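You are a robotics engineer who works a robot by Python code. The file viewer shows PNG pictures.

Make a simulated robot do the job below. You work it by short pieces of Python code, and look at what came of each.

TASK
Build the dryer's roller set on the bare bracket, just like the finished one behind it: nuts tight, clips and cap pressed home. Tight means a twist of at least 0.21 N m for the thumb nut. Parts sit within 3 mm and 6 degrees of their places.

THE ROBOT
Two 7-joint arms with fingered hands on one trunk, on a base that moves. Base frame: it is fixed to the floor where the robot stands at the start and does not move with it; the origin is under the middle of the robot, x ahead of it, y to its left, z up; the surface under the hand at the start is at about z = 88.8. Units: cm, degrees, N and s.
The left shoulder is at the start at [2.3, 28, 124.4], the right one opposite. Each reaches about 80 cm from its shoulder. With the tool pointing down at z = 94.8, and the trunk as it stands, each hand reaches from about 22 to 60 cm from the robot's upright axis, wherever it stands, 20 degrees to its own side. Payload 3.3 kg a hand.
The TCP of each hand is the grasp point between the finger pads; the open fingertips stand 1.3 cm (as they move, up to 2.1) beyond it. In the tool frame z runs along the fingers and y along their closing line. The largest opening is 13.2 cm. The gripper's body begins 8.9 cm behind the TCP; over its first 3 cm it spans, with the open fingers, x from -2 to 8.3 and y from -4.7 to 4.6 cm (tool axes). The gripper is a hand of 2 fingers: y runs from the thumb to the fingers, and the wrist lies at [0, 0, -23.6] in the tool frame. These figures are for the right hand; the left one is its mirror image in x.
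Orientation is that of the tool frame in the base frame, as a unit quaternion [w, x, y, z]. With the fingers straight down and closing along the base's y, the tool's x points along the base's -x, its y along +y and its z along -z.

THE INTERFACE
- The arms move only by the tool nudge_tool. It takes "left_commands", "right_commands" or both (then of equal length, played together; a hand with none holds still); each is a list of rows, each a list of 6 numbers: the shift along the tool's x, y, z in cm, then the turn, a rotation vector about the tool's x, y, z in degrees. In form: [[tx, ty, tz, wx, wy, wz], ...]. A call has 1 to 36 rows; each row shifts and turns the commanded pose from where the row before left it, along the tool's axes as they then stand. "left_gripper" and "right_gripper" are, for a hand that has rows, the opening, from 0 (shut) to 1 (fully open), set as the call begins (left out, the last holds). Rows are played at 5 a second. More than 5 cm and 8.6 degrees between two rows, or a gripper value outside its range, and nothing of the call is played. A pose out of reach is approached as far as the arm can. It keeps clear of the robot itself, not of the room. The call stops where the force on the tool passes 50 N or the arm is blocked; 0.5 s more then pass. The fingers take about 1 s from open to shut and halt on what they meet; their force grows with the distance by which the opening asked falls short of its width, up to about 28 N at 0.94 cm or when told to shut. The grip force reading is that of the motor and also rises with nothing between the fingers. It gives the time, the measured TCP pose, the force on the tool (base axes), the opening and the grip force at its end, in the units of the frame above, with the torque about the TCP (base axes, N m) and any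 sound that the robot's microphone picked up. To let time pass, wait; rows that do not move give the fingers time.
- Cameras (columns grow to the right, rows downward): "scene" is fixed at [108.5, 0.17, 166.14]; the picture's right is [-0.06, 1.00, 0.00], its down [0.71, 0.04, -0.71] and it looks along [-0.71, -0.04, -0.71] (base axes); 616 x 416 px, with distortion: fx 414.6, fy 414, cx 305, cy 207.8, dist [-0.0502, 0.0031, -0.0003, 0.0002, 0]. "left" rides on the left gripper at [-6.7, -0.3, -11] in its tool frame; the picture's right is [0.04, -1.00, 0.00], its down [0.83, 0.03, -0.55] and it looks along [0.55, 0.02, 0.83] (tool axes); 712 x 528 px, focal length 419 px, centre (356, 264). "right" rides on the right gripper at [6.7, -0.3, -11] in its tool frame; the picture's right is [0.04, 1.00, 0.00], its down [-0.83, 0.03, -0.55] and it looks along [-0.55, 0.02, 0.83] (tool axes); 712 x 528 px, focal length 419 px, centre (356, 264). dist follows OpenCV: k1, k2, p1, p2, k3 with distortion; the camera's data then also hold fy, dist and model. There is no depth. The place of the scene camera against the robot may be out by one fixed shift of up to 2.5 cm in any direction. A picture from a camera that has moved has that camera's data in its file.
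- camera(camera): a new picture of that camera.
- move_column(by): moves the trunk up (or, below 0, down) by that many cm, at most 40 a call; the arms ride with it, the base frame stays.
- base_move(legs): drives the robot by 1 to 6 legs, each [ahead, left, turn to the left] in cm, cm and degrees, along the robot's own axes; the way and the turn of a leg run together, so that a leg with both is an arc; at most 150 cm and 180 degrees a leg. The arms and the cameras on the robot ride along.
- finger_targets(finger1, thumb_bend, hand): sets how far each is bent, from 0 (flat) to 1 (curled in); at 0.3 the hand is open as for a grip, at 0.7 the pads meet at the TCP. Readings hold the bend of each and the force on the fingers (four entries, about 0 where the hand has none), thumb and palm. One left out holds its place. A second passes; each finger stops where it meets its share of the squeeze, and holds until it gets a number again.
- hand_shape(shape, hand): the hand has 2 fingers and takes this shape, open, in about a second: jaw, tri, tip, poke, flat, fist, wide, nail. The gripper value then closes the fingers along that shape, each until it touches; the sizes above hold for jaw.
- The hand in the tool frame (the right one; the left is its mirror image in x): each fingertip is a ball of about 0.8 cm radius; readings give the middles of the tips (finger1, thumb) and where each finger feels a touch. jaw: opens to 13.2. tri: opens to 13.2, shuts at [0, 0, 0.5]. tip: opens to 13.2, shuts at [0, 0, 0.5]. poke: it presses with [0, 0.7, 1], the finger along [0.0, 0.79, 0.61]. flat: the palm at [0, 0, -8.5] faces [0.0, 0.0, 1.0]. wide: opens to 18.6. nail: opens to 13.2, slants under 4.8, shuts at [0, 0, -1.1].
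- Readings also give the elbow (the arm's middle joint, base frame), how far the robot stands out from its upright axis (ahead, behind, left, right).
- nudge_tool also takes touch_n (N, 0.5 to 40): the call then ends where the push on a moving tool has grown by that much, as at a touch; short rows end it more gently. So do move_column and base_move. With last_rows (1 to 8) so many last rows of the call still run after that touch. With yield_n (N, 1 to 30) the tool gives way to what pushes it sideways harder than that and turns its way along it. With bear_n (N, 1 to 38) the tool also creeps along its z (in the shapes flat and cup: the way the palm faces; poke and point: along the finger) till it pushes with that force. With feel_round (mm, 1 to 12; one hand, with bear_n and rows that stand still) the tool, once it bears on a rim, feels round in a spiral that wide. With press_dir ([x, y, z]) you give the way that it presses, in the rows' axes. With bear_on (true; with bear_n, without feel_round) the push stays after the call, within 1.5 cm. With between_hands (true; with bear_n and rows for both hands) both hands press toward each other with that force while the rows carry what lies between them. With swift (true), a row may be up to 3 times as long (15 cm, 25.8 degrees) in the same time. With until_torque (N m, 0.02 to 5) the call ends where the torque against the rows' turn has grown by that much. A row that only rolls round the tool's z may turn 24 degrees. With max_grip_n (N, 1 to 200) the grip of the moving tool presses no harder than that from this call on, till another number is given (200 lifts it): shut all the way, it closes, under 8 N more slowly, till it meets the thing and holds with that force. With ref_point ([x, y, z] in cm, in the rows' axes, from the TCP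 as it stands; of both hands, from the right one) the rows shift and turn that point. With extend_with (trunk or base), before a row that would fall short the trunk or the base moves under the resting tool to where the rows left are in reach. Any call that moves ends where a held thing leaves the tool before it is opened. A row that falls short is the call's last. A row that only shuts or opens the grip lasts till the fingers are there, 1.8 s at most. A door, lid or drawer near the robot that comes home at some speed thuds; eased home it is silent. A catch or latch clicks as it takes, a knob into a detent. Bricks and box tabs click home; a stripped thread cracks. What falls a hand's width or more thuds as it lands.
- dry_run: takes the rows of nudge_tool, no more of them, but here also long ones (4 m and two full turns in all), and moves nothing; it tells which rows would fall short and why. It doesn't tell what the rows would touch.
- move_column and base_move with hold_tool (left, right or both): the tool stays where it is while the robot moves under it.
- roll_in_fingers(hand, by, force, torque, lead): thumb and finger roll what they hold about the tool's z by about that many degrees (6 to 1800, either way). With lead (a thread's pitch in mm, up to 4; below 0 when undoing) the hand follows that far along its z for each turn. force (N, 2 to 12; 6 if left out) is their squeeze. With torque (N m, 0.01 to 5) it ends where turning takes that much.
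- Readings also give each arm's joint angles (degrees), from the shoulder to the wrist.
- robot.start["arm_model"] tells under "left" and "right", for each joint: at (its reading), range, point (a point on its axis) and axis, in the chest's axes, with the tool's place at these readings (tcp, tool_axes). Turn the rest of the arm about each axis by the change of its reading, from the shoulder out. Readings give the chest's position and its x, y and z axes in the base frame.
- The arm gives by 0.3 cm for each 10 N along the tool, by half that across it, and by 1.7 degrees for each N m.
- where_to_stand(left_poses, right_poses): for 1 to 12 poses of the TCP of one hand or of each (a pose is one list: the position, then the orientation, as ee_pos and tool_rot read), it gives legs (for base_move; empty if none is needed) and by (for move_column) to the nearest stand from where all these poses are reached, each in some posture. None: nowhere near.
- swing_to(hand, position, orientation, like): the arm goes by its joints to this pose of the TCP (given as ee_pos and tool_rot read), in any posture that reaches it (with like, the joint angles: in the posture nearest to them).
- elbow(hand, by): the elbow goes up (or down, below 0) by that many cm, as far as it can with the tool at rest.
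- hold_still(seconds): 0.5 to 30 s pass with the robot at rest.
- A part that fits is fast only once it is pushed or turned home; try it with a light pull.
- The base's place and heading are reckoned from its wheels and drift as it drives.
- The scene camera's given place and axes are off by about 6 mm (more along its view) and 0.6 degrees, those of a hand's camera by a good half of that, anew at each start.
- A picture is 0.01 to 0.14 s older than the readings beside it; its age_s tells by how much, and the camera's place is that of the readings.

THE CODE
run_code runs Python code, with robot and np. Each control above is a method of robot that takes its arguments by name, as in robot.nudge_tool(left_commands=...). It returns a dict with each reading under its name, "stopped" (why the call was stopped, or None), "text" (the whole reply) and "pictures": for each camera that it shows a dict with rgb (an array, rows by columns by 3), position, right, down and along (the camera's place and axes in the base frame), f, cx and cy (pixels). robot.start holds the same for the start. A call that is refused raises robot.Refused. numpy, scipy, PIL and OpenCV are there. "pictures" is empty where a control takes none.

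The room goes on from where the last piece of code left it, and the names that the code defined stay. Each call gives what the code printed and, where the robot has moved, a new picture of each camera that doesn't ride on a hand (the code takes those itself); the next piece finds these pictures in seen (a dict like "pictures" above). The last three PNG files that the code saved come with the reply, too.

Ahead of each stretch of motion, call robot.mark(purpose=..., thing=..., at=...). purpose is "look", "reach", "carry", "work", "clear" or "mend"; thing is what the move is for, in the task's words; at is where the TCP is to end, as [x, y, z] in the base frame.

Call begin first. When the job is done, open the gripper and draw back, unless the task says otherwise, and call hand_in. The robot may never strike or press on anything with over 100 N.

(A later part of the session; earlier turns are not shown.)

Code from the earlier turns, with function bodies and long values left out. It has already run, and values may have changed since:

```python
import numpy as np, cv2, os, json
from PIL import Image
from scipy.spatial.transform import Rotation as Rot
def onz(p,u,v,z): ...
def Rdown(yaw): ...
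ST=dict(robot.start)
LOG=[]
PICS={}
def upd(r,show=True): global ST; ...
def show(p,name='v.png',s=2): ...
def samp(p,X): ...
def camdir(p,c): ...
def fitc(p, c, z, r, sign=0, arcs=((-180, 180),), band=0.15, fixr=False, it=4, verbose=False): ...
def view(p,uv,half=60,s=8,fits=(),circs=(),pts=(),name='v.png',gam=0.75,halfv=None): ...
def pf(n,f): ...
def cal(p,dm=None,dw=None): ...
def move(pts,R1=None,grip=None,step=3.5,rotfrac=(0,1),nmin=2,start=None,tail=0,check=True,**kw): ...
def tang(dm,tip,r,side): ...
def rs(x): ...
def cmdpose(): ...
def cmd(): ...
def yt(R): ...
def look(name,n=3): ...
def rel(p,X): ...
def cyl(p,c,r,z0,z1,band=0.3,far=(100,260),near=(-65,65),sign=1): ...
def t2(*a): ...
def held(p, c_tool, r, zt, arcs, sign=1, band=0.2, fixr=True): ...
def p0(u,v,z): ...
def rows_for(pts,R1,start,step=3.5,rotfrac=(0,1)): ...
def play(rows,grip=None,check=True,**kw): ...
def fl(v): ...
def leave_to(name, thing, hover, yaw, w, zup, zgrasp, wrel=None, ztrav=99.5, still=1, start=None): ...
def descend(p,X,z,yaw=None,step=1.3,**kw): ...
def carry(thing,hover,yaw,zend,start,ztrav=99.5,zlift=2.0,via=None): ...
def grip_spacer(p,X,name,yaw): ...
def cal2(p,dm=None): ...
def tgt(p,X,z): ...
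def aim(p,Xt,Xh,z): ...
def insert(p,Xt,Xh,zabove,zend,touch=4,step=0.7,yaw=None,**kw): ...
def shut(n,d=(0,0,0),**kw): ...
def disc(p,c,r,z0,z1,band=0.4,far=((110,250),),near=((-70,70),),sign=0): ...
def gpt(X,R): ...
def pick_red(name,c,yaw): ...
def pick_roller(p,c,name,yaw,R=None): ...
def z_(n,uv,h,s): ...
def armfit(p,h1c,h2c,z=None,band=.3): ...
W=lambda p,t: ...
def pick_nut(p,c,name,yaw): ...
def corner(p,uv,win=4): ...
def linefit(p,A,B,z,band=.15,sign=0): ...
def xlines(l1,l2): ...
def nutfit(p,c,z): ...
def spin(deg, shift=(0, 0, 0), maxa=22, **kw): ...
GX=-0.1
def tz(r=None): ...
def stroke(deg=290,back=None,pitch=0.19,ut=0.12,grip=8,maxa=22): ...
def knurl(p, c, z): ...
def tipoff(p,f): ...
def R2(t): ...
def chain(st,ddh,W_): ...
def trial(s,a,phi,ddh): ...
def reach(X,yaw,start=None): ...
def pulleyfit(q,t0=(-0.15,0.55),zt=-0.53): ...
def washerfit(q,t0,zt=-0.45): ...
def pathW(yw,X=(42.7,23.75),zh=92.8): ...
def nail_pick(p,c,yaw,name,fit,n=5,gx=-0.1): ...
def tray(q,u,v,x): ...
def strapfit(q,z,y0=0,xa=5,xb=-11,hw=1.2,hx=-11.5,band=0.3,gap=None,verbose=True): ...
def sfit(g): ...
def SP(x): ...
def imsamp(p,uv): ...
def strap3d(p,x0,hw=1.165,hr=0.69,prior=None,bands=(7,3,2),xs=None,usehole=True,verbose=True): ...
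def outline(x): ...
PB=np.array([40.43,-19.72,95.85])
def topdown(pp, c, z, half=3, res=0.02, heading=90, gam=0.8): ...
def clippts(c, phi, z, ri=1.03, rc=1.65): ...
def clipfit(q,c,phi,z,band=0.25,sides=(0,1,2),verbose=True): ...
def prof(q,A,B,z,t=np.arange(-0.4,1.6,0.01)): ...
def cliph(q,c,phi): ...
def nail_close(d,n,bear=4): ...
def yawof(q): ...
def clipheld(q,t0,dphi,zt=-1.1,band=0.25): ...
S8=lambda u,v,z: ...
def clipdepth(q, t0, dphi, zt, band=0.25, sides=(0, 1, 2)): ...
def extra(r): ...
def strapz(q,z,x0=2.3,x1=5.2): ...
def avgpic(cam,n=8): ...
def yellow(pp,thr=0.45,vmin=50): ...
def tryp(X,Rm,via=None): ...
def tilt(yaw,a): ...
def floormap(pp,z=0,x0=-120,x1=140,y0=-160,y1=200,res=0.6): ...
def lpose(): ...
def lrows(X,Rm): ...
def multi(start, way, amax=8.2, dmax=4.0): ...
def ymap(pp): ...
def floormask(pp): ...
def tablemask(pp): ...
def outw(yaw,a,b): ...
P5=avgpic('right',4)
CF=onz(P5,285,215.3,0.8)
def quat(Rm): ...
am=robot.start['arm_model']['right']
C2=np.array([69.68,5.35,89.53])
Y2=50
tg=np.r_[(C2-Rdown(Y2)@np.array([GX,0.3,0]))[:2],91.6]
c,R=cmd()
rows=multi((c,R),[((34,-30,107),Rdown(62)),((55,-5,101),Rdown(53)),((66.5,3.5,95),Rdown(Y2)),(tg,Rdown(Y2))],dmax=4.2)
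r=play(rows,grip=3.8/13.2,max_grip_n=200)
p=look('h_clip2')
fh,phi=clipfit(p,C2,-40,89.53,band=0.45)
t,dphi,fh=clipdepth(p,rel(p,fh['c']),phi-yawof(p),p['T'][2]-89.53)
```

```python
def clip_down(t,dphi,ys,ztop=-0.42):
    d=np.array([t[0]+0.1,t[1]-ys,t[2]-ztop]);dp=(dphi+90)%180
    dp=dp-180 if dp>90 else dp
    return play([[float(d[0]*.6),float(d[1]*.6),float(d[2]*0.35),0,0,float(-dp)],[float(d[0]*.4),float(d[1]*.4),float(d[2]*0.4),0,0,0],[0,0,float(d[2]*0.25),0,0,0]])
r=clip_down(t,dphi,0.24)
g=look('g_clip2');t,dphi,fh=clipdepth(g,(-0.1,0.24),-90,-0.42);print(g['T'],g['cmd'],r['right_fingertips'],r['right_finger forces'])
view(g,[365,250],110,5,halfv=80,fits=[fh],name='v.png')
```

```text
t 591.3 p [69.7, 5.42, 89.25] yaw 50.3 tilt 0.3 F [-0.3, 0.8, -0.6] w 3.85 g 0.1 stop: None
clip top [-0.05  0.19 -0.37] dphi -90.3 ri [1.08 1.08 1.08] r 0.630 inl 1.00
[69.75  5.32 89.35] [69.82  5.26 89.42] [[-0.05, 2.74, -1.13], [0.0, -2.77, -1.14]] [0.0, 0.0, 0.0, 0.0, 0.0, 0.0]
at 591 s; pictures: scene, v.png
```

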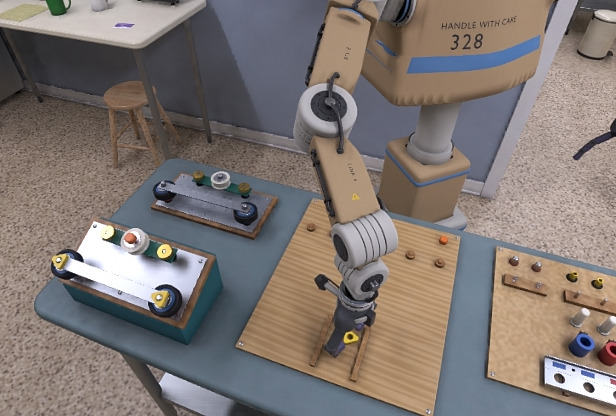

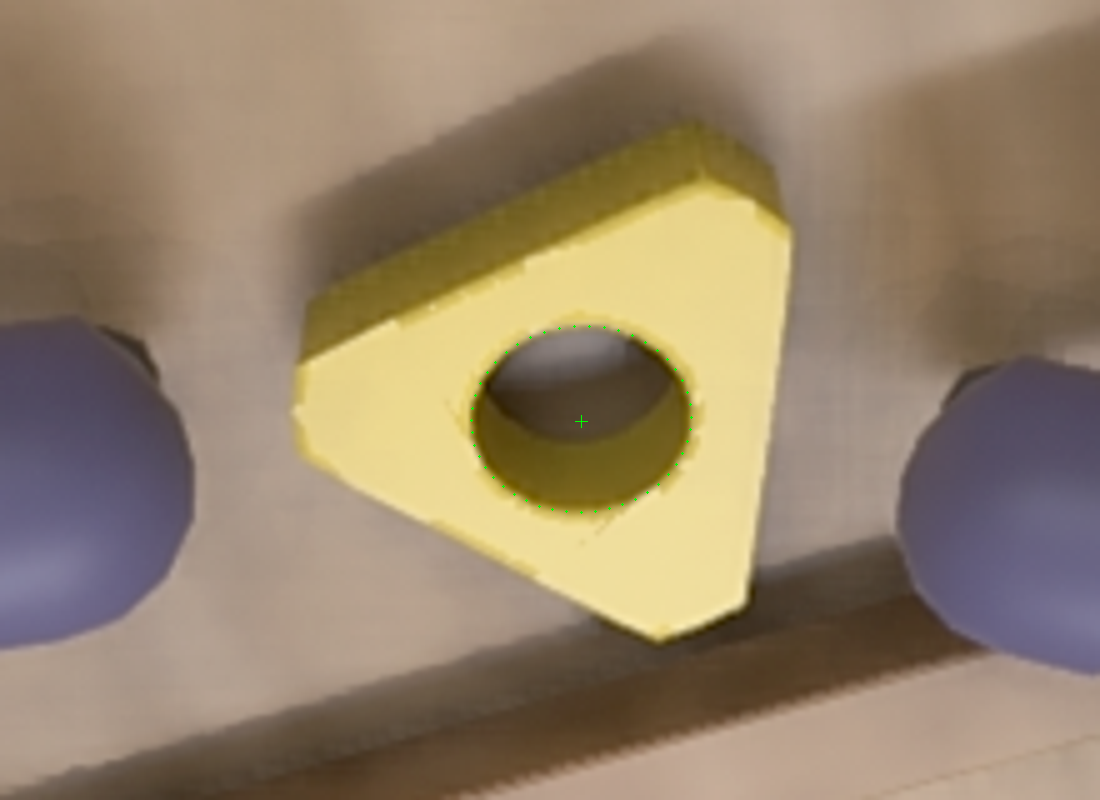

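```python
r=upd(robot.nudge_tool(right_commands=[[0.04,0.0,0.12,0,0,0]]+[[0]*6]*7,right_gripper=0,max_grip_n=5));print(r['right_fingertips'],r['right_finger forces'],r.get('right_touch'),r['right_mean force'])
q=look('c_clip2');t,dphi,fh=clipdepth(q,(-0.1,np.mean(np.array(r['right_fingertips'])[:,1])+0.29),-90,-0.5,sides=(0,2));print(q['T'],q['cmd'])
assert -0.62<t[2]<-0.36 and r['right_finger forces'][0]>3
robot.mark(purpose='carry',thing='yellow clip',at=[40.3,-19.9,95.05])
r=play([[0,0,-0.4,0,0,0],[0,0,-0.6,0,0,0],[0,0,-0.5,0,0,0]]);print(r['right_fingertips'],r['right_finger forces'],r.get('right_touch'))
q=look('l_clip2');t,dphi,fh=clipdepth(q,t,dphi,t[2],sides=(0,2));print(q['T'],q['cmd'])
view(q,[365,250],110,5,halfv=80,fits=[fh],name='v.png')
```

```text
t 592.9 p [69.9, 5.21, 89.15] yaw 50.3 tilt 0.3 F [0.3, 0.3, 0.6] w 1.86 g 4.9 stop: None
[[-0.03, 1.73, -1.02], [0.04, -2.09, -1.07]] [5.1, 0.0, 0.1, 0.0, 5.2, 0.0] [[0.07, 1.2, -0.29], [0.12, -1.57, -0.29]] [-0.01, -0.21, 0.49]
clip top [-0.03  0.09 -0.42] dphi -90.3 ri [1.08 1.08] r 0.630 inl 0.99
[69.82  5.29 89.29] [69.81  5.26 89.35]
t 593.8 p [69.84, 5.24, 90.75] yaw 50.3 tilt 0.1 F [0.6, -0.4, 0.1] w 1.87 g 5.2 stop: None
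[[-0.03, 1.73, -1.02], [0.04, -2.09, -1.07]] [4.7, 0.0, 0.0, 0.0, 4.8, 0.0] [[0.08, 1.2, -0.27], [0.12, -1.56, -0.34]]
clip top [-0.02  0.13 -0.4 ] dphi -90.4 ri [1.11 1.04] r 0.640 inl 0.77
[69.72  5.22 90.84] [69.81  5.26 90.85]
at 594 s; pictures: scene, v.png
```

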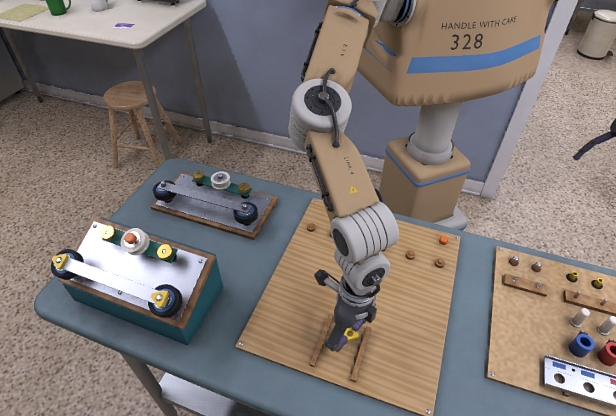

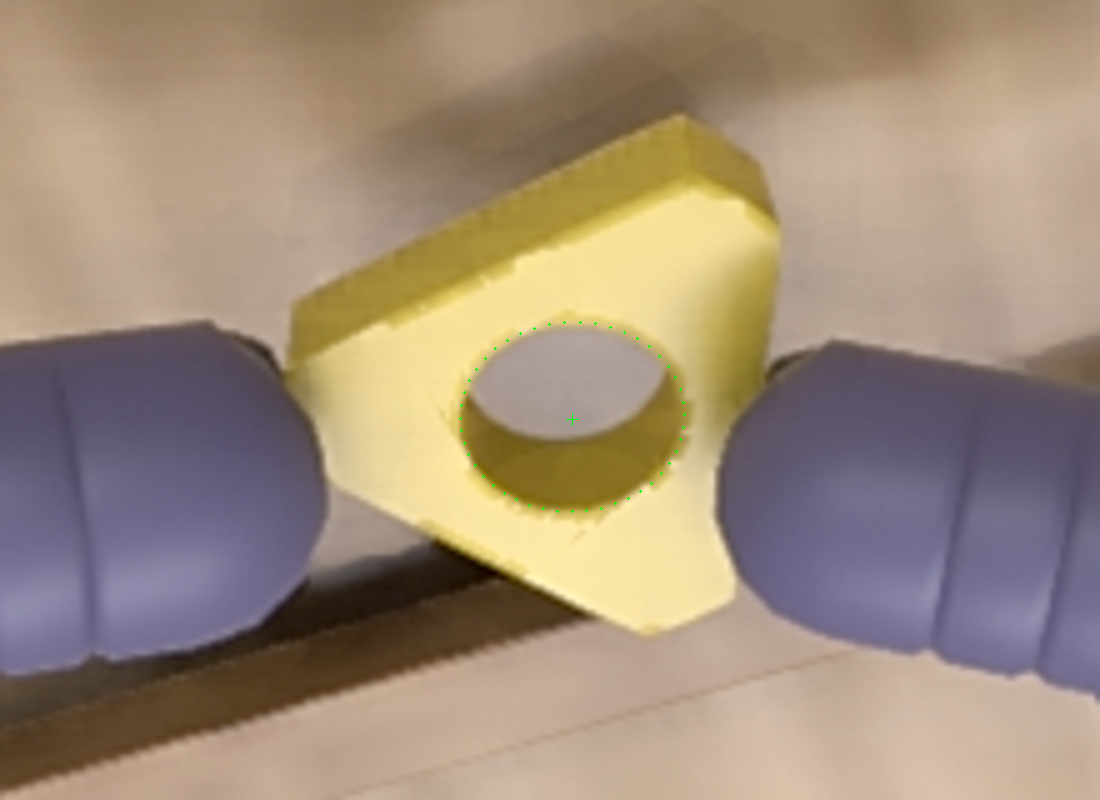

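```python
t=np.array([-0.03,0.09,-0.42]);dphi=-90.3
YC=-107-dphi;h=np.r_[PB[:2]-(Rdown(YC)@np.array([t[0],t[1],0]))[:2],96.9]
c=q['cmd'];u=(h-c)[:2];L=np.linalg.norm(u);u/=L
r=carry('yellow clip',h,YC,95.05,(q['cmd'],q['cmdR']),via=[np.r_[c[:2]+u*4,93.8],np.r_[c[:2]+u*L*.55,98.0],np.r_[h[:2]-u*3,97.9]])
print(r['right_fingertips'],r['right_finger forces'],r.get('right_touch'))
p=look('h_postB_clip');t2,dphi2,fh=clipdepth(p,t,dphi,t[2],sides=(0,2),band=0.1);print(p['T'],p['cmd'])
fr=fitc(p,PB,93.75,2.89,band=0.2,arcs=((-100,-60),(60,100)),sign=1,fixr=True);print('roller',rel(p,fr['c']),fr['inl'])
fs=fitc(p,PB,94.7,0.69,band=0.2,arcs=((-20,70),),sign=1,fixr=True);print('strap hole',rel(p,fs['c']),fs['inl'])
ft=fitc(p,PB,95.65,0.6,band=0.15,arcs=((155,205),),sign=1,fixr=True);print('post shoulder',rel(p,ft['c']),ft['inl'],'prior',rel(p,PB))
view(p,[365,235],125,4,halfv=110,name='v.png',gam=0.7,fits=[fh,fr]);view(p,[368,222],42,12,name='v2.png',gam=0.8,fits=[fs,ft])
```

```text
t 598.2 p [40.29, -19.75, 96.99] yaw -16.8 tilt 0.3 F [-0.1, 0.3, 0.2] w 1.85 g 5.2 stop: None
[[-0.03, 1.73, -1.02], [0.04, -2.09, -1.07]] [5.4, 0.1, 0.0, 0.1, 5.4, 0.1] [[0.18, 1.19, -0.31], [0.16, -1.61, -0.26]]
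clip top [-0.09  0.09 -0.31] dphi -90.2 ri [1.08 1.09] r 0.628 inl 0.87
[ 40.4  -19.77  96.98] [ 40.33 -19.83  96.91]
roller [-0.03  0.12  3.23] 0.85
strap hole [-0.08  0.14  2.28] 0.9130434782608695
post shoulder [-0.11  0.11  1.33] 1.0 prior [-0.02  0.06  1.13]
at 598 s; pictures: scene, v.png, v2.png
```

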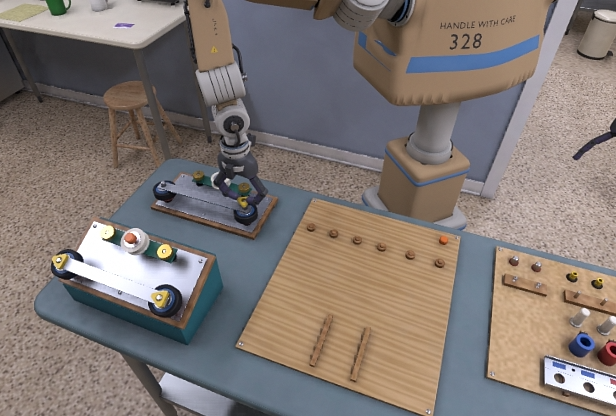

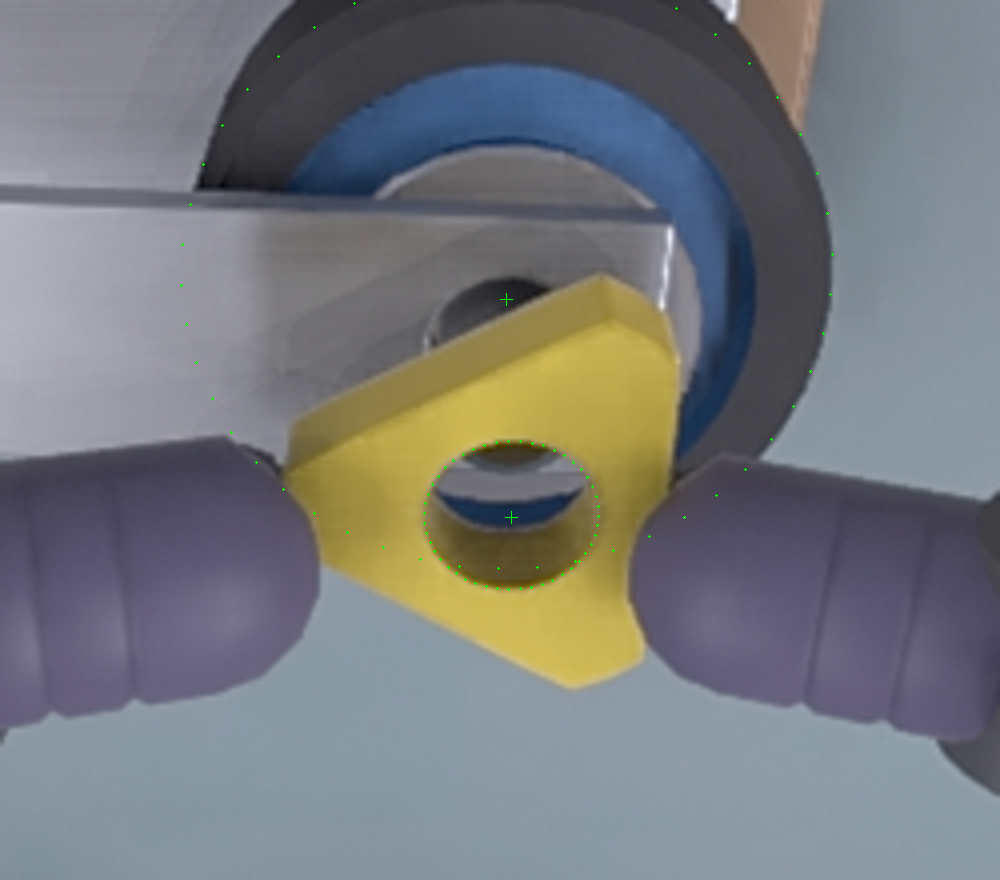

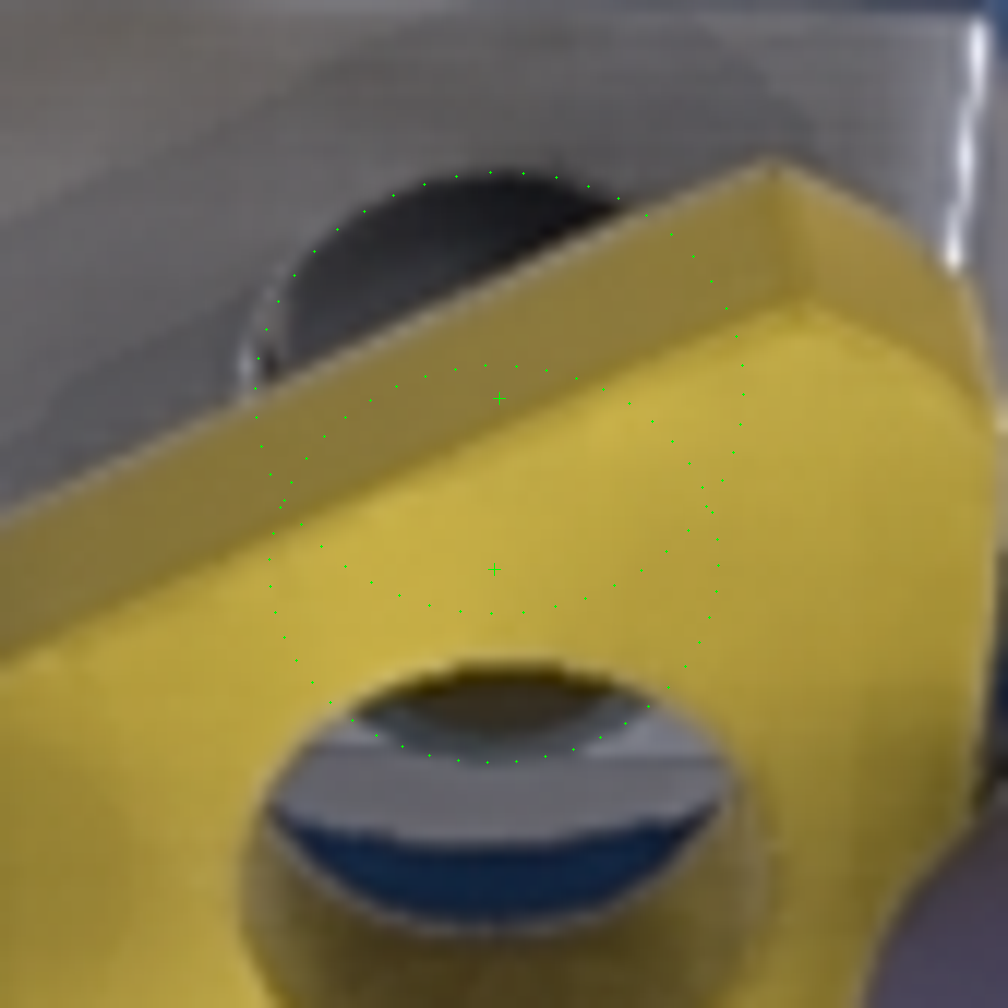

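```python
robot.mark(purpose='work',thing='yellow clip',at=[40.3,-19.8,95.0])
rows=[[-0.03,0.02,0.4,0,0,0]]+[[0,0,0.3,0,0,0]]*4+[[0,0,0.13,0,0,0]]*6
r=play(rows,touch_n=7);print(r['right_fingertips'],r['right_finger forces'],r.get('right_touch'));extra(r)
p=look('s_postB_clip');print(p['T'],p['cmd'])
view(p,[368,240],80,7,halfv=65,name='v.png',gam=0.8)
```

```text
t 600.7 p [40.37, -19.75, 95.15] yaw -16.8 tilt 0.4 F [-0.1, -0.6, 3.3] w 2.0 g 5.2 stop: stopped in row 10 (right hand): the force on the tool changed by as much as was asked; the commanded pose now lies on the row's line, as far along as the tool got
[[0.06, 1.74, -1.12], [0.04, -2.09, -1.07]] [5.4, 0.1, 0.1, 0.1, 6.1, 0.1] [[0.07, 1.21, -0.41], [0.16, -1.65, -0.39]]
['heard: snap', "stopped in row 10 (right hand): the force on the tool changed by as much as was asked; the commanded pose now lies on the row's line, as far along as the tool got"]
[ 40.38 -19.75  95.14] [ 40.42 -19.83  95.07]
at 601 s; pictures: scene, v.png
```

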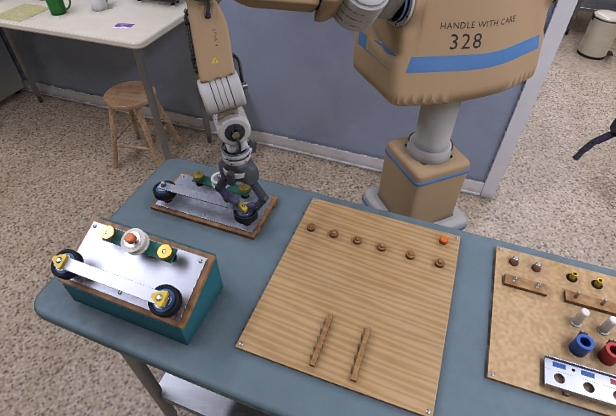

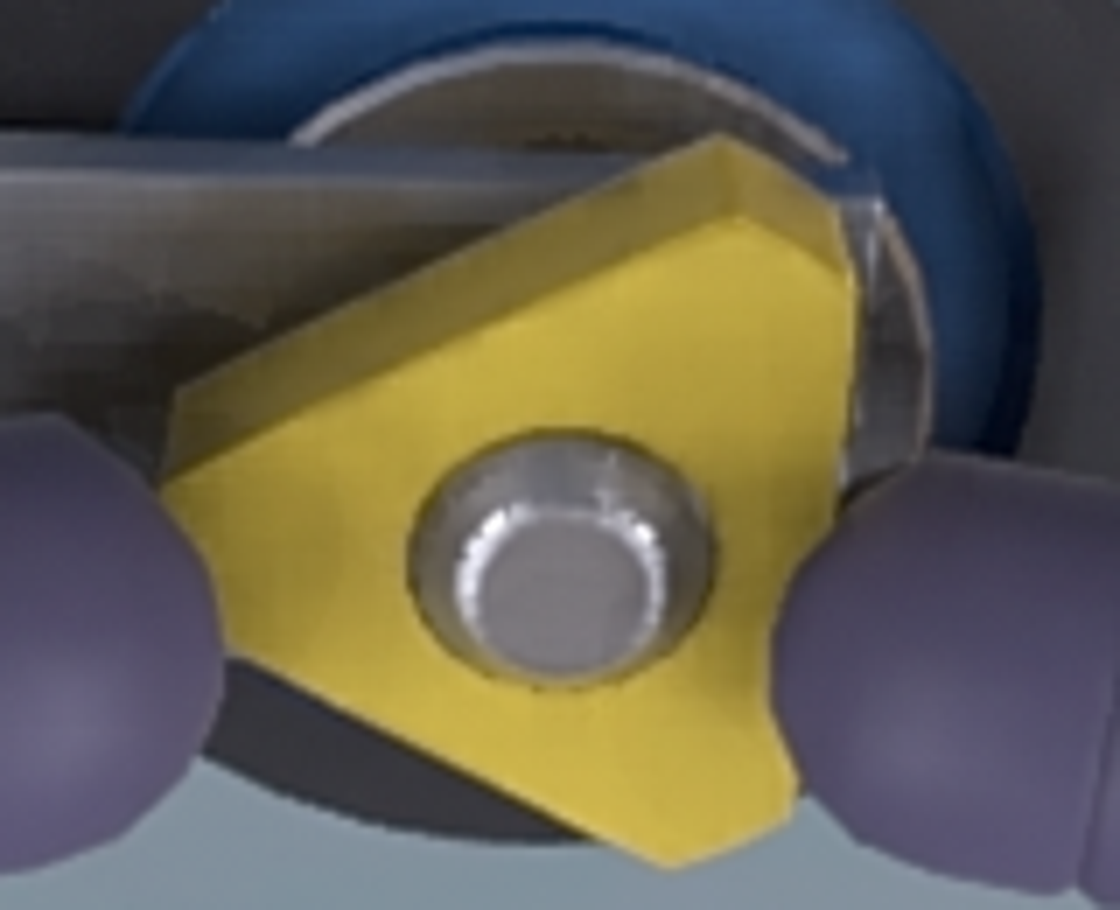

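```python
tiles=[]
for n,t0,dp in [('g_clip1',(-0.13,0.33,-0.55),270.2),('l_clip1',(-0.01,0.19,-1.09),268.5),('g_clip1b',(0.03,-0.32,-0.43),90.3),('l_clip1c',(-0.1,-0.47,-0.44),90.2),('g_clip2',(-0.05,0.19,-0.37),-90.3),('l_clip2',(-0.03,0.09,-0.42),-90.3)]:
    q=cal2(PICS[n]);X=W(q,t0);fh_=fitc(q,X,X[2],0.628,band=0.08,sign=1,fixr=True)
    best=[]
    for hgt in np.arange(0.55,0.95,0.02):
        A=np.radians(camdir(q,X)+np.arange(150,211,4.));U=np.stack([np.cos(A),np.sin(A),0*A],1)
        P0=fh_['c']-[0,0,hgt]+U*0.608;P1=fh_['c']-[0,0,hgt]+U*0.648
        best.append((np.linalg.norm(samp(q,P0)-samp(q,P1),axis=1).mean(),hgt))
    print(n,'hole wall height %.2f'%max(best)[1]);cliph(q,fh_['c']+[0,0,0],yawof(q)+dp) if abs(X[2]-89.5)<0.15 else None
    tiles.append(view(q,fh_['uv'],30,7,name=None,gam=0.6))
Image.fromarray(np.vstack([np.hstack(tiles[0::2]),np.hstack(tiles[1::2])])).save('v.png')
for l in LOG:
    if 'heard' in l.get('text',''): print(l['time'],[s for s in l['text'].split('\n') if 'heard' in s])
```

```text
g_clip1 hole wall height 0.79
l_clip1 hole wall height 0.75
g_clip1b hole wall height 0.79
l_clip1c hole wall height 0.77
g_clip2 hole wall height 0.73
l_clip2 hole wall height 0.77
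600.7 ['heard: snap']
at 601 s; pictures: v.png
```

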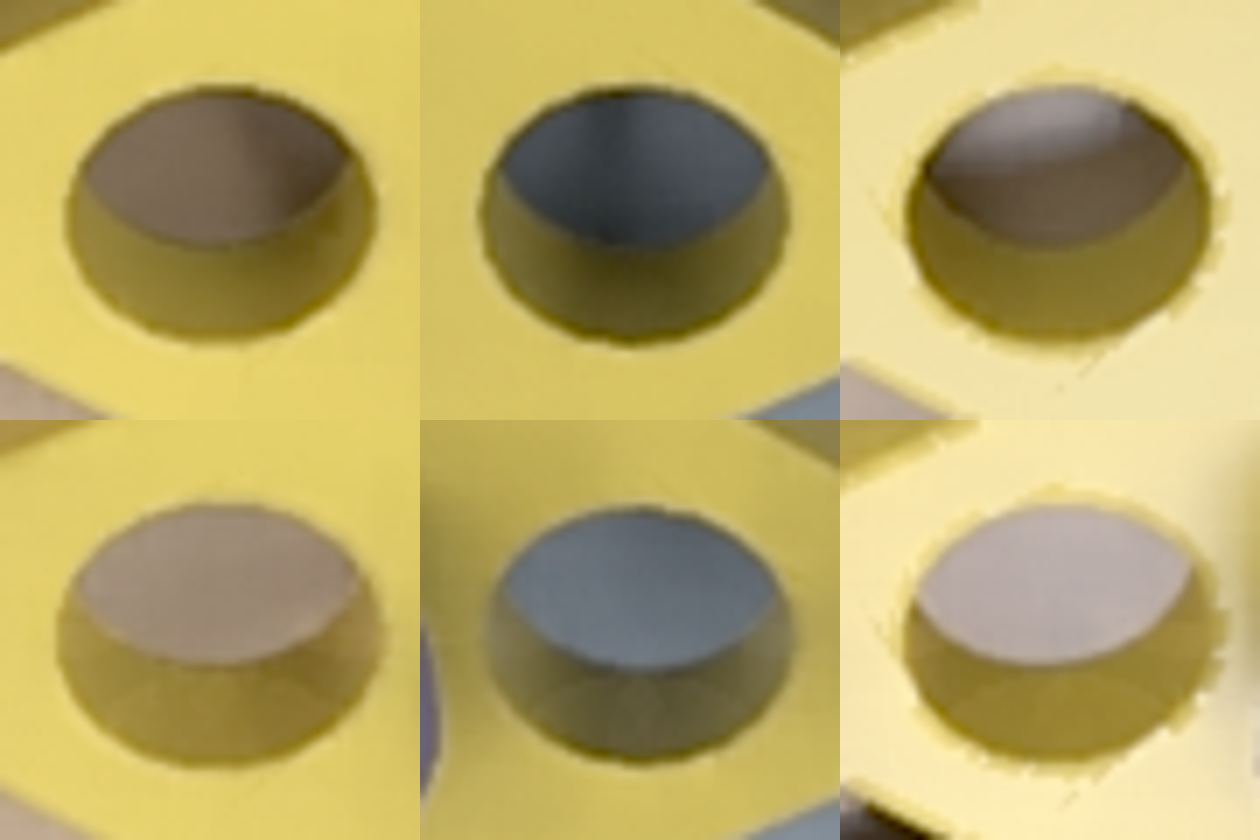

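```python
c,R=p['cmd'],p['cmdR']
robot.mark(purpose='clear',thing='yellow clip',at=fl([c[0],c[1],97.2]))
r=play([[0,0,-0.12,0,0,0],[0]*6,[0,0,-0.3,0,0,0],[0,0,-0.9,0,0,0],[0,0,-0.8,0,0,0]],grip=3.4/13.2);extra(r)
o=look('o_postB_clip');view(o,[368,200],80,7,halfv=65,name='v2.png',gam=0.8)
YK=-40;CK=np.array([43.07,28.25,90.05])
h=gpt([CK[0],CK[1],92.0],Rdown(YK))
robot.mark(purpose='reach',thing='orange cap',at=fl([h[0],h[1],88.8]))
c=o['cmd']
r=play(rows_for([np.r_[c[:2]+[0.8,5],98.0],np.r_[44,3,97.5],np.r_[h[:2]-[0,6],94.5],h],Rdown(YK),(c,o['cmdR']),step=4,rotfrac=(0.1,0.95)));print(r['right_joint angles'],r['right_fingertips'])
p=look('h_cap');print(p['T'],p['cmd']);view(p,[365,215],70,7,name='v.png')
```

```text
t 602.0 p [40.37, -19.93, 97.31] yaw -16.8 tilt 0.3 F [0.4, 0.6, 0.2] w 3.25 g 0.0 stop: None
[]
t 606.4 p [42.9, 28.23, 92.19] yaw -39.9 tilt 0.4 F [0.2, 0.1, 0.0] w 3.25 g 0.1 stop: None
[76.0, 13.9, -110.7, 105.4, -69.7, -19.5, 155.6] [[-0.02, 2.55, -1.09], [-0.01, -2.67, -1.07]]
[42.98 28.32 92.11] [43.01 28.3  92.04]
at 606 s; pictures: scene, v2.png, v.png
```

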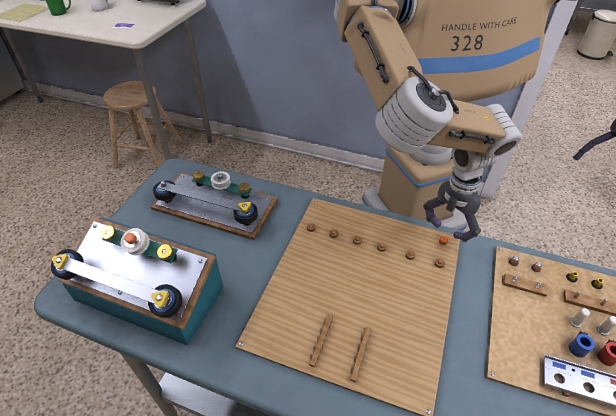

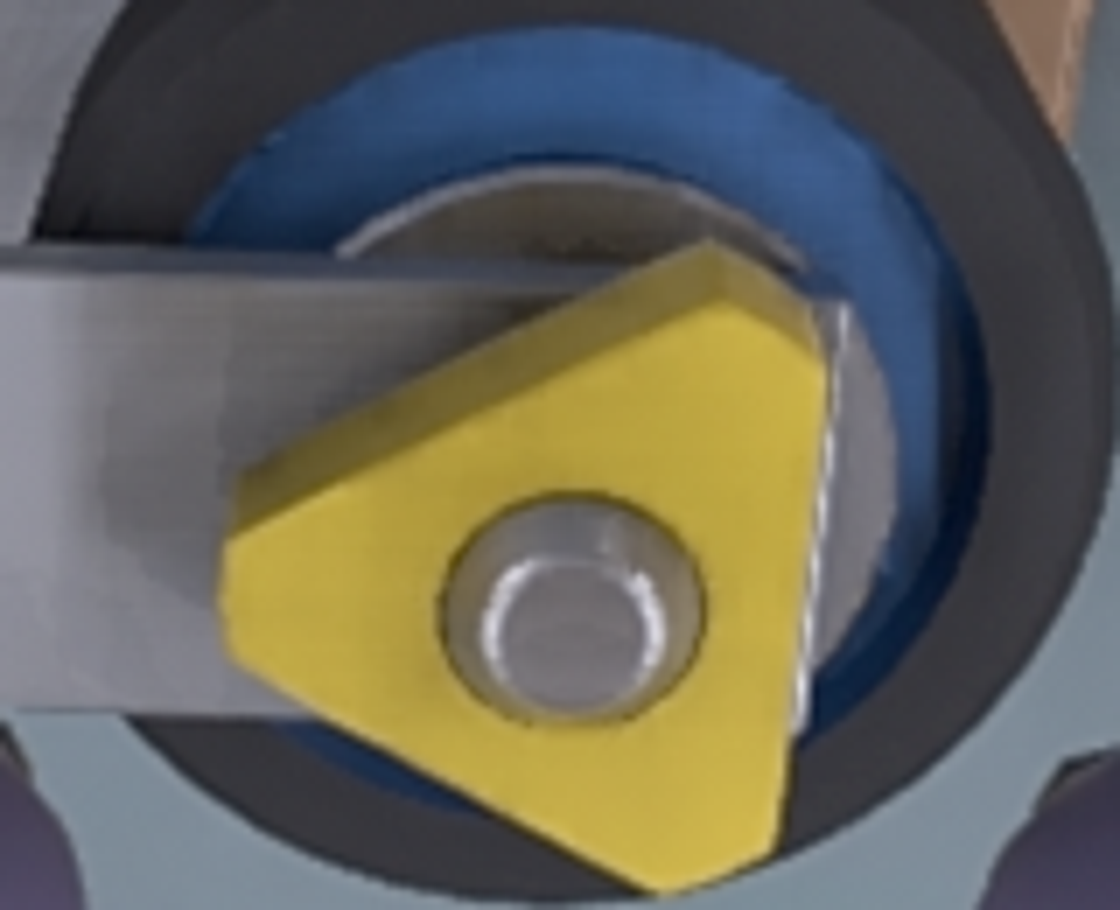

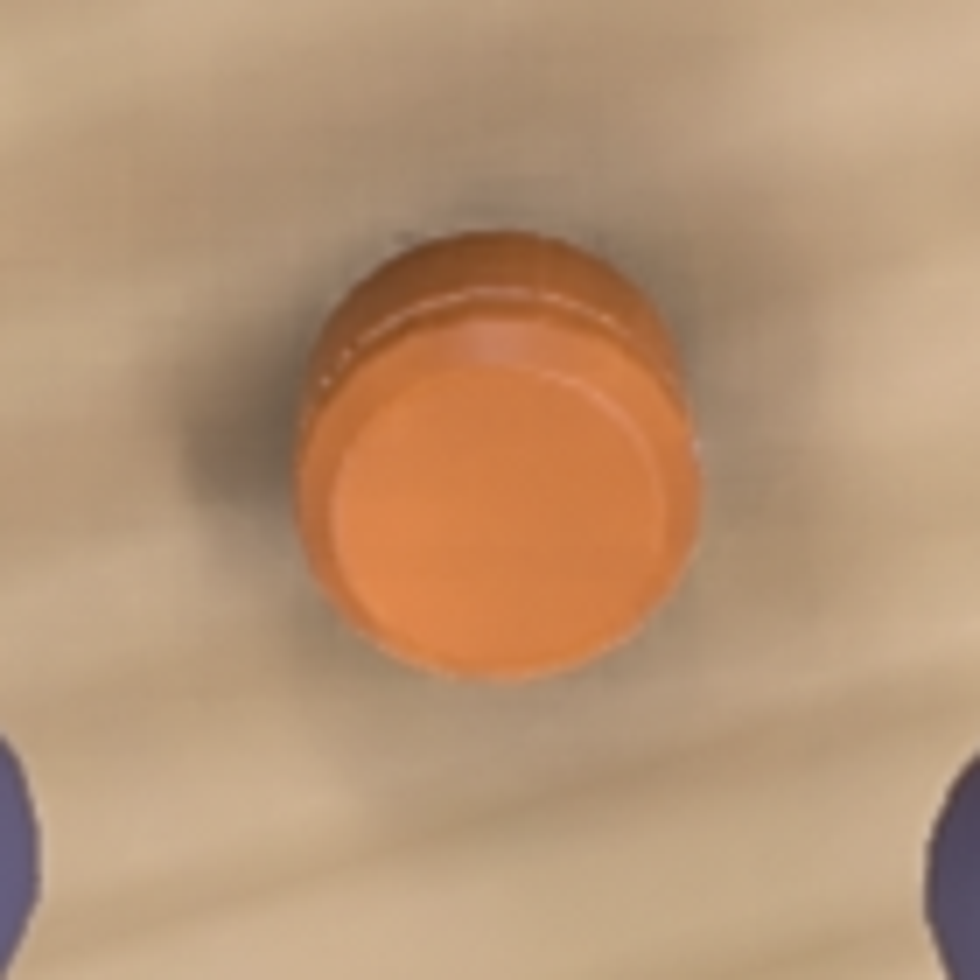

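```python
fb=fitc(p,CK,88.75,1.0,band=0.25,arcs=((-70,70),),sign=0);pf('bottom',fb);print(rel(p,fb['c']))
for z in (89.8,89.9,90.0,90.1,90.2):
    f=fitc(p,W(p,[-0.2,0.1,p['T'][2]-z]),z,1.0,band=0.2,arcs=((70,290),),sign=0);f2=fitc(p,f['c'],88.75,f['r'],band=0.15,arcs=((-65,65),),fixr=True,sign=0)
    print(z,round(f['r'],3),rel(p,f['c']),round(f['inl'],2),rel(p,f2['c']))
f=fitc(p,W(p,[-0.2,0.1,p['T'][2]-90.0]),90.0,1.0,band=0.2,arcs=((70,290),),sign=0)
for z in (90.1,90.2,90.3):
    ft=fitc(p,f['c'],z,0.8,band=0.08,arcs=((-120,120),),sign=0);print('top',z,round(ft['r'],3),rel(p,ft['c']),ft['inl'])
view(p,f['uv'],45,10,fits=[f,ft,fb])
```

```text
bottom [43.21 28.24 88.75] r 0.994 inl 1.00
[-0.24  0.1   3.36]
89.8 0.985 [-0.24  0.1   2.31] 1.0 [-0.24  0.1   3.36]
89.9 0.976 [-0.19  0.1   2.21] 1.0 [-0.23  0.1   3.36]
90.0 0.968 [-0.14  0.09  2.11] 1.0 [-0.22  0.09  3.36]
90.1 0.867 [-0.17  0.16  2.01] 0.71 [-0.11  0.08  3.36]
90.2 0.953 [-0.04  0.08  1.91] 1.0 [-0.2   0.09  3.36]
top 90.1 0.807 [-0.17  0.1   2.01] 0.7833333333333333
top 90.2 0.799 [-0.12  0.09  1.91] 0.7833333333333333
top 90.3 0.793 [-0.07  0.09  1.81] 0.7833333333333333
at 606 s; pictures: v.png
```

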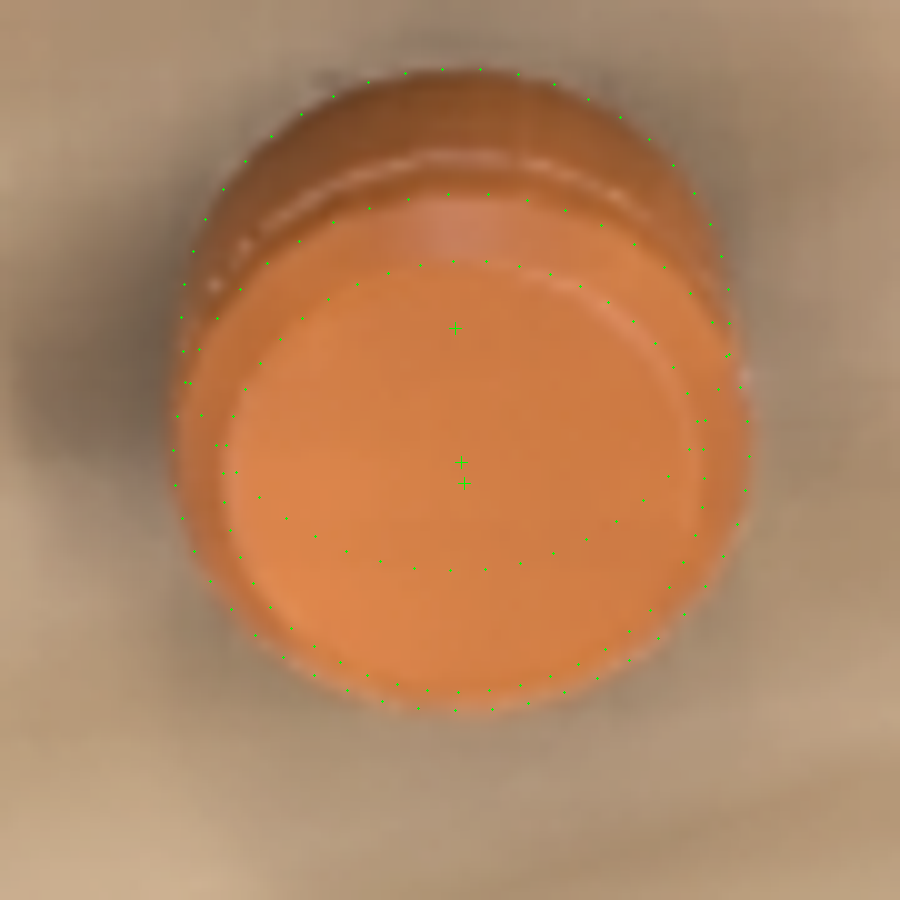

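```python
p=look('h_cap2');show(p,'a.png',1.5)
s=robot.camera(camera='scene')['pictures']['scene'];show(s,'b.png',2)
print(p['T'],p['cmd'],ST['right_fingertips'],ST['right_width'])
```

```text
[42.98 28.32 92.11] [43.01 28.3  92.04] [[-0.02, 2.55, -1.09], [-0.01, -2.67, -1.07]] 3.25
at 606 s; pictures: scene, a.png, b.png
```

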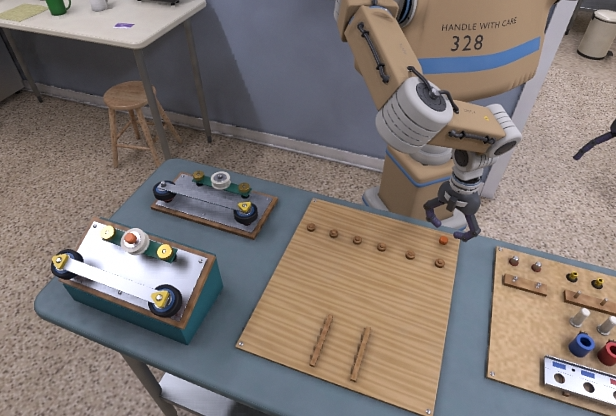

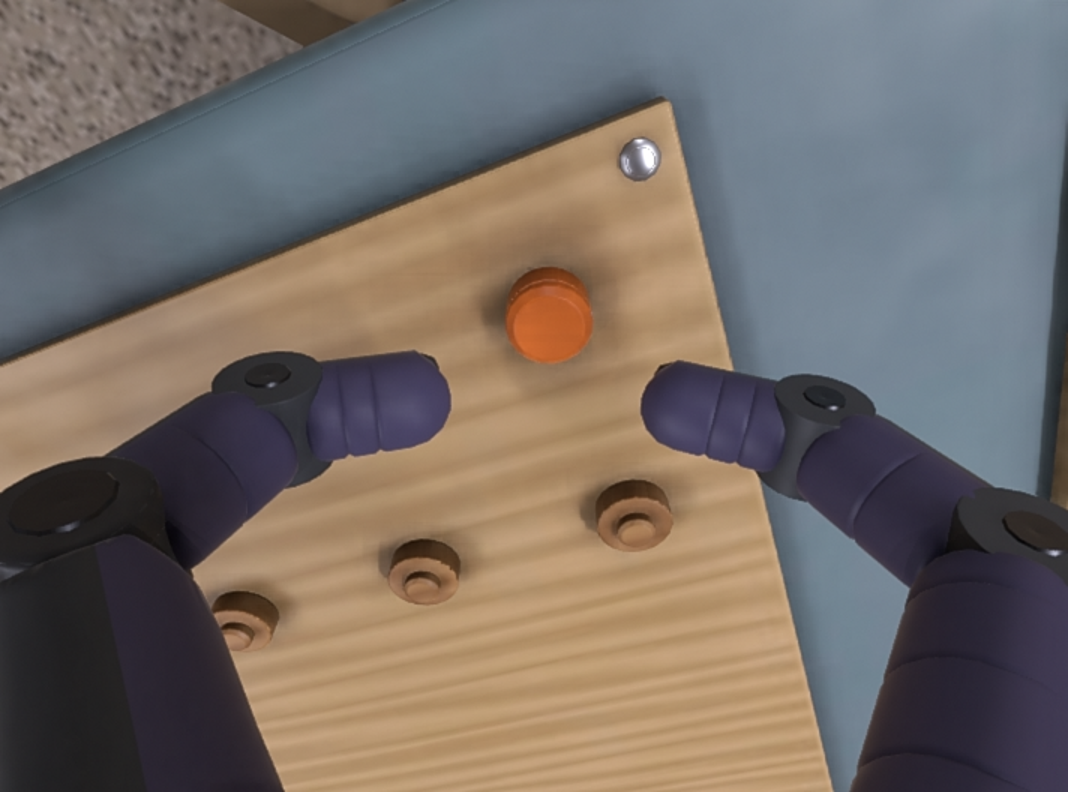

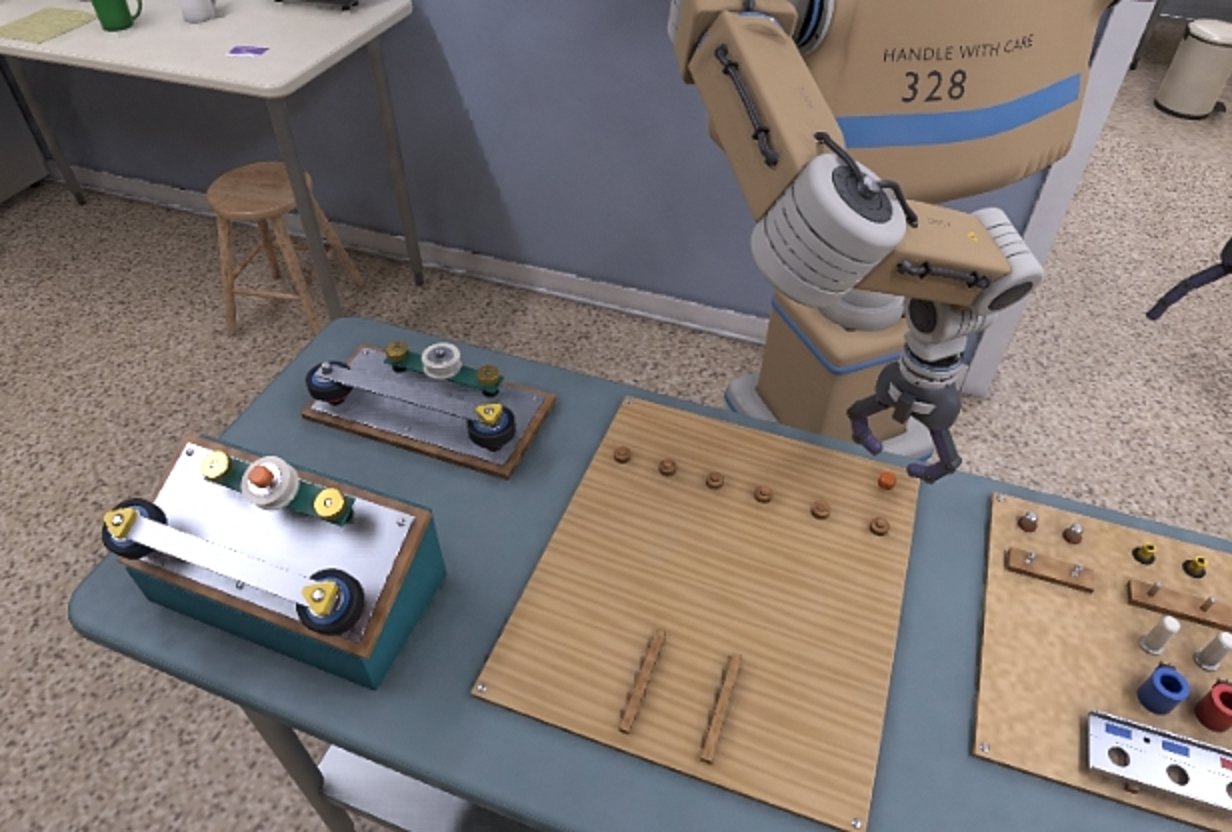

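```python
f=fitc(p,[43.21,28.24],89.8,0.99,arcs=((110,250),),band=0.15,fixr=True);pf('cap',f);print(rel(p,f['c']))
CAPC=f['c'].copy()
robot.mark(purpose='reach',thing='orange cap',at=fl([CAPC[0],CAPC[1],88.55]))
descend(p,np.array(CAPC)-Rdown(YK)@np.array([-0.1,0,0]),89.1,YK,step=1.1)
g=look('g_cap');f=fitc(g,CAPC,89.8,0.99,arcs=((110,250),),band=0.15,fixr=True);pf('cap',f);print(rel(g,f['c']),g['T'],g['cmd'])
f2=fitc(g,CAPC,88.78,0.99,arcs=((-60,60),),band=0.15,fixr=True);pf('bottom',f2);print(rel(g,f2['c']))
view(g,f['uv'],half=110,s=5,fits=[f,f2],name='v.png',halfv=80);print(ST['right_fingertips'])
```

```text
cap [43.21 28.24 89.8 ] r 0.990 inl 1.00
[-0.24  0.1   2.31]
t 607.7 p [43.17, 28.23, 89.1] yaw -39.9 tilt 0.4 F [-0.3, -0.4, -0.6] w 3.25 g 0.1 stop: None
cap [43.17 28.23 89.8 ] r 0.990 inl 0.91
[-0.09  0.01 -0.73] [43.09 28.28 89.07] [43.13 28.33 89.1 ]
bottom [43.15 28.24 88.78] r 0.990 inl 0.97
[-0.08  0.01  0.29]
[[-0.02, 2.55, -1.09], [-0.01, -2.67, -1.07]]
at 608 s; pictures: scene, v.png
```

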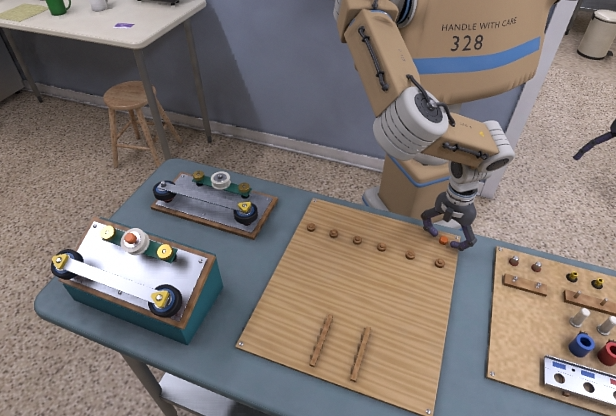

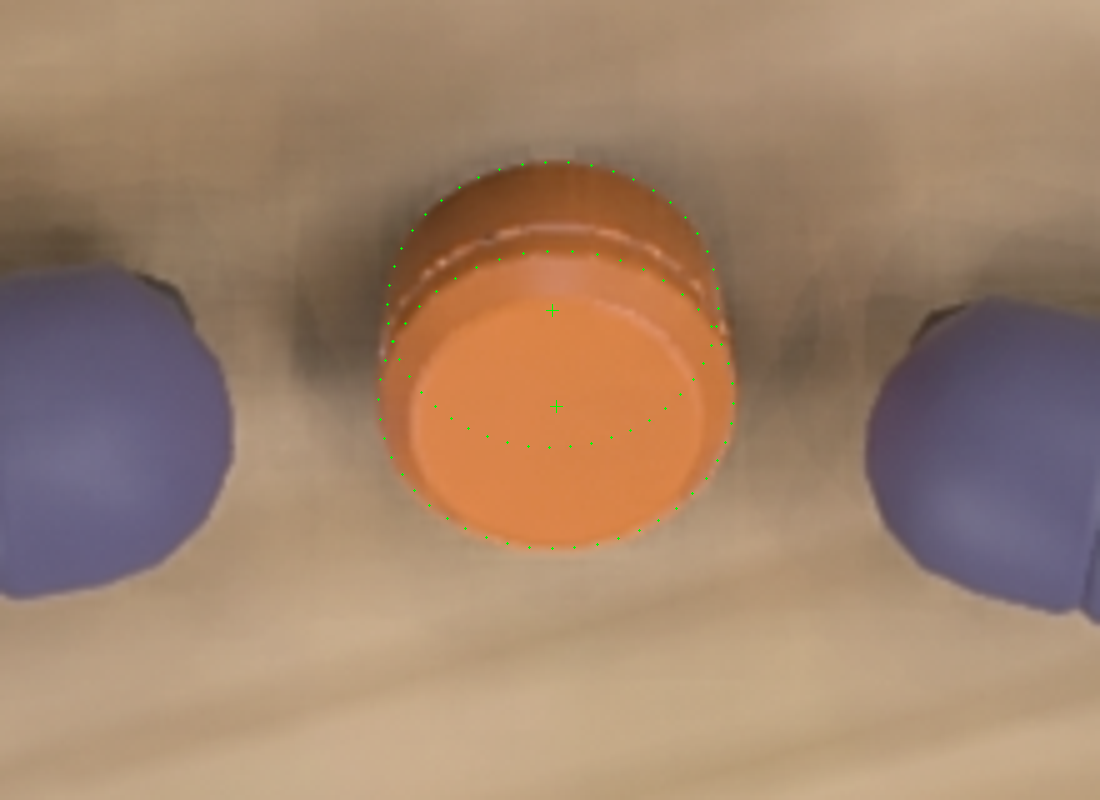

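```python
r=play([[0,0.04,0.4,0,0,0],[0,0,0.13,0,0,0]])
r=upd(robot.nudge_tool(right_commands=[[0]*6]*7,right_gripper=0,max_grip_n=5));print(r['right_fingertips'],r['right_finger forces'],r.get('right_touch'),r.get('right_mean force'))
g=look('c_cap');f=fitc(g,CAPC,89.8,0.99,arcs=((130,230),),band=0.15,fixr=True);pf('cap',f);print(rel(g,f['c']),g['T'],g['cmd'])
f2=fitc(g,CAPC,88.78,0.99,arcs=((-60,60),),band=0.15,fixr=True);pf('bottom',f2);print(rel(g,f2['c']))
view(g,f['uv'],half=110,s=5,fits=[f,f2],name='v.png',halfv=80)
```

```text
t 608.4 p [43.16, 28.29, 88.47] yaw -39.9 tilt 0.3 F [0.4, -0.3, 1.0] w 3.26 g 0.2 stop: None
t 610.3 p [43.2, 28.3, 88.43] yaw -40.1 tilt 0.3 F [-0.6, 0.1, 0.9] w 1.41 g 5.2 stop: None
[[0.04, 1.18, -1.1], [-0.02, -2.0, -1.17]] [5.0, 0.0, 0.0, 0.0, 5.4, 0.1] [[0.11, 0.57, -1.03], [-0.01, -1.36, -1.1]] [-0.11, -0.03, 0.61]
cap [42.95 28.04 89.8 ] r 0.990 inl 0.84
[-0.08 -0.36 -1.34] [43.12 28.37 88.46] [43.18 28.33 88.56]
bottom [43.09 28.14 88.78] r 0.990 inl 0.50
[-0.13 -0.2  -0.32]
at 610 s; pictures: scene, v.png
```

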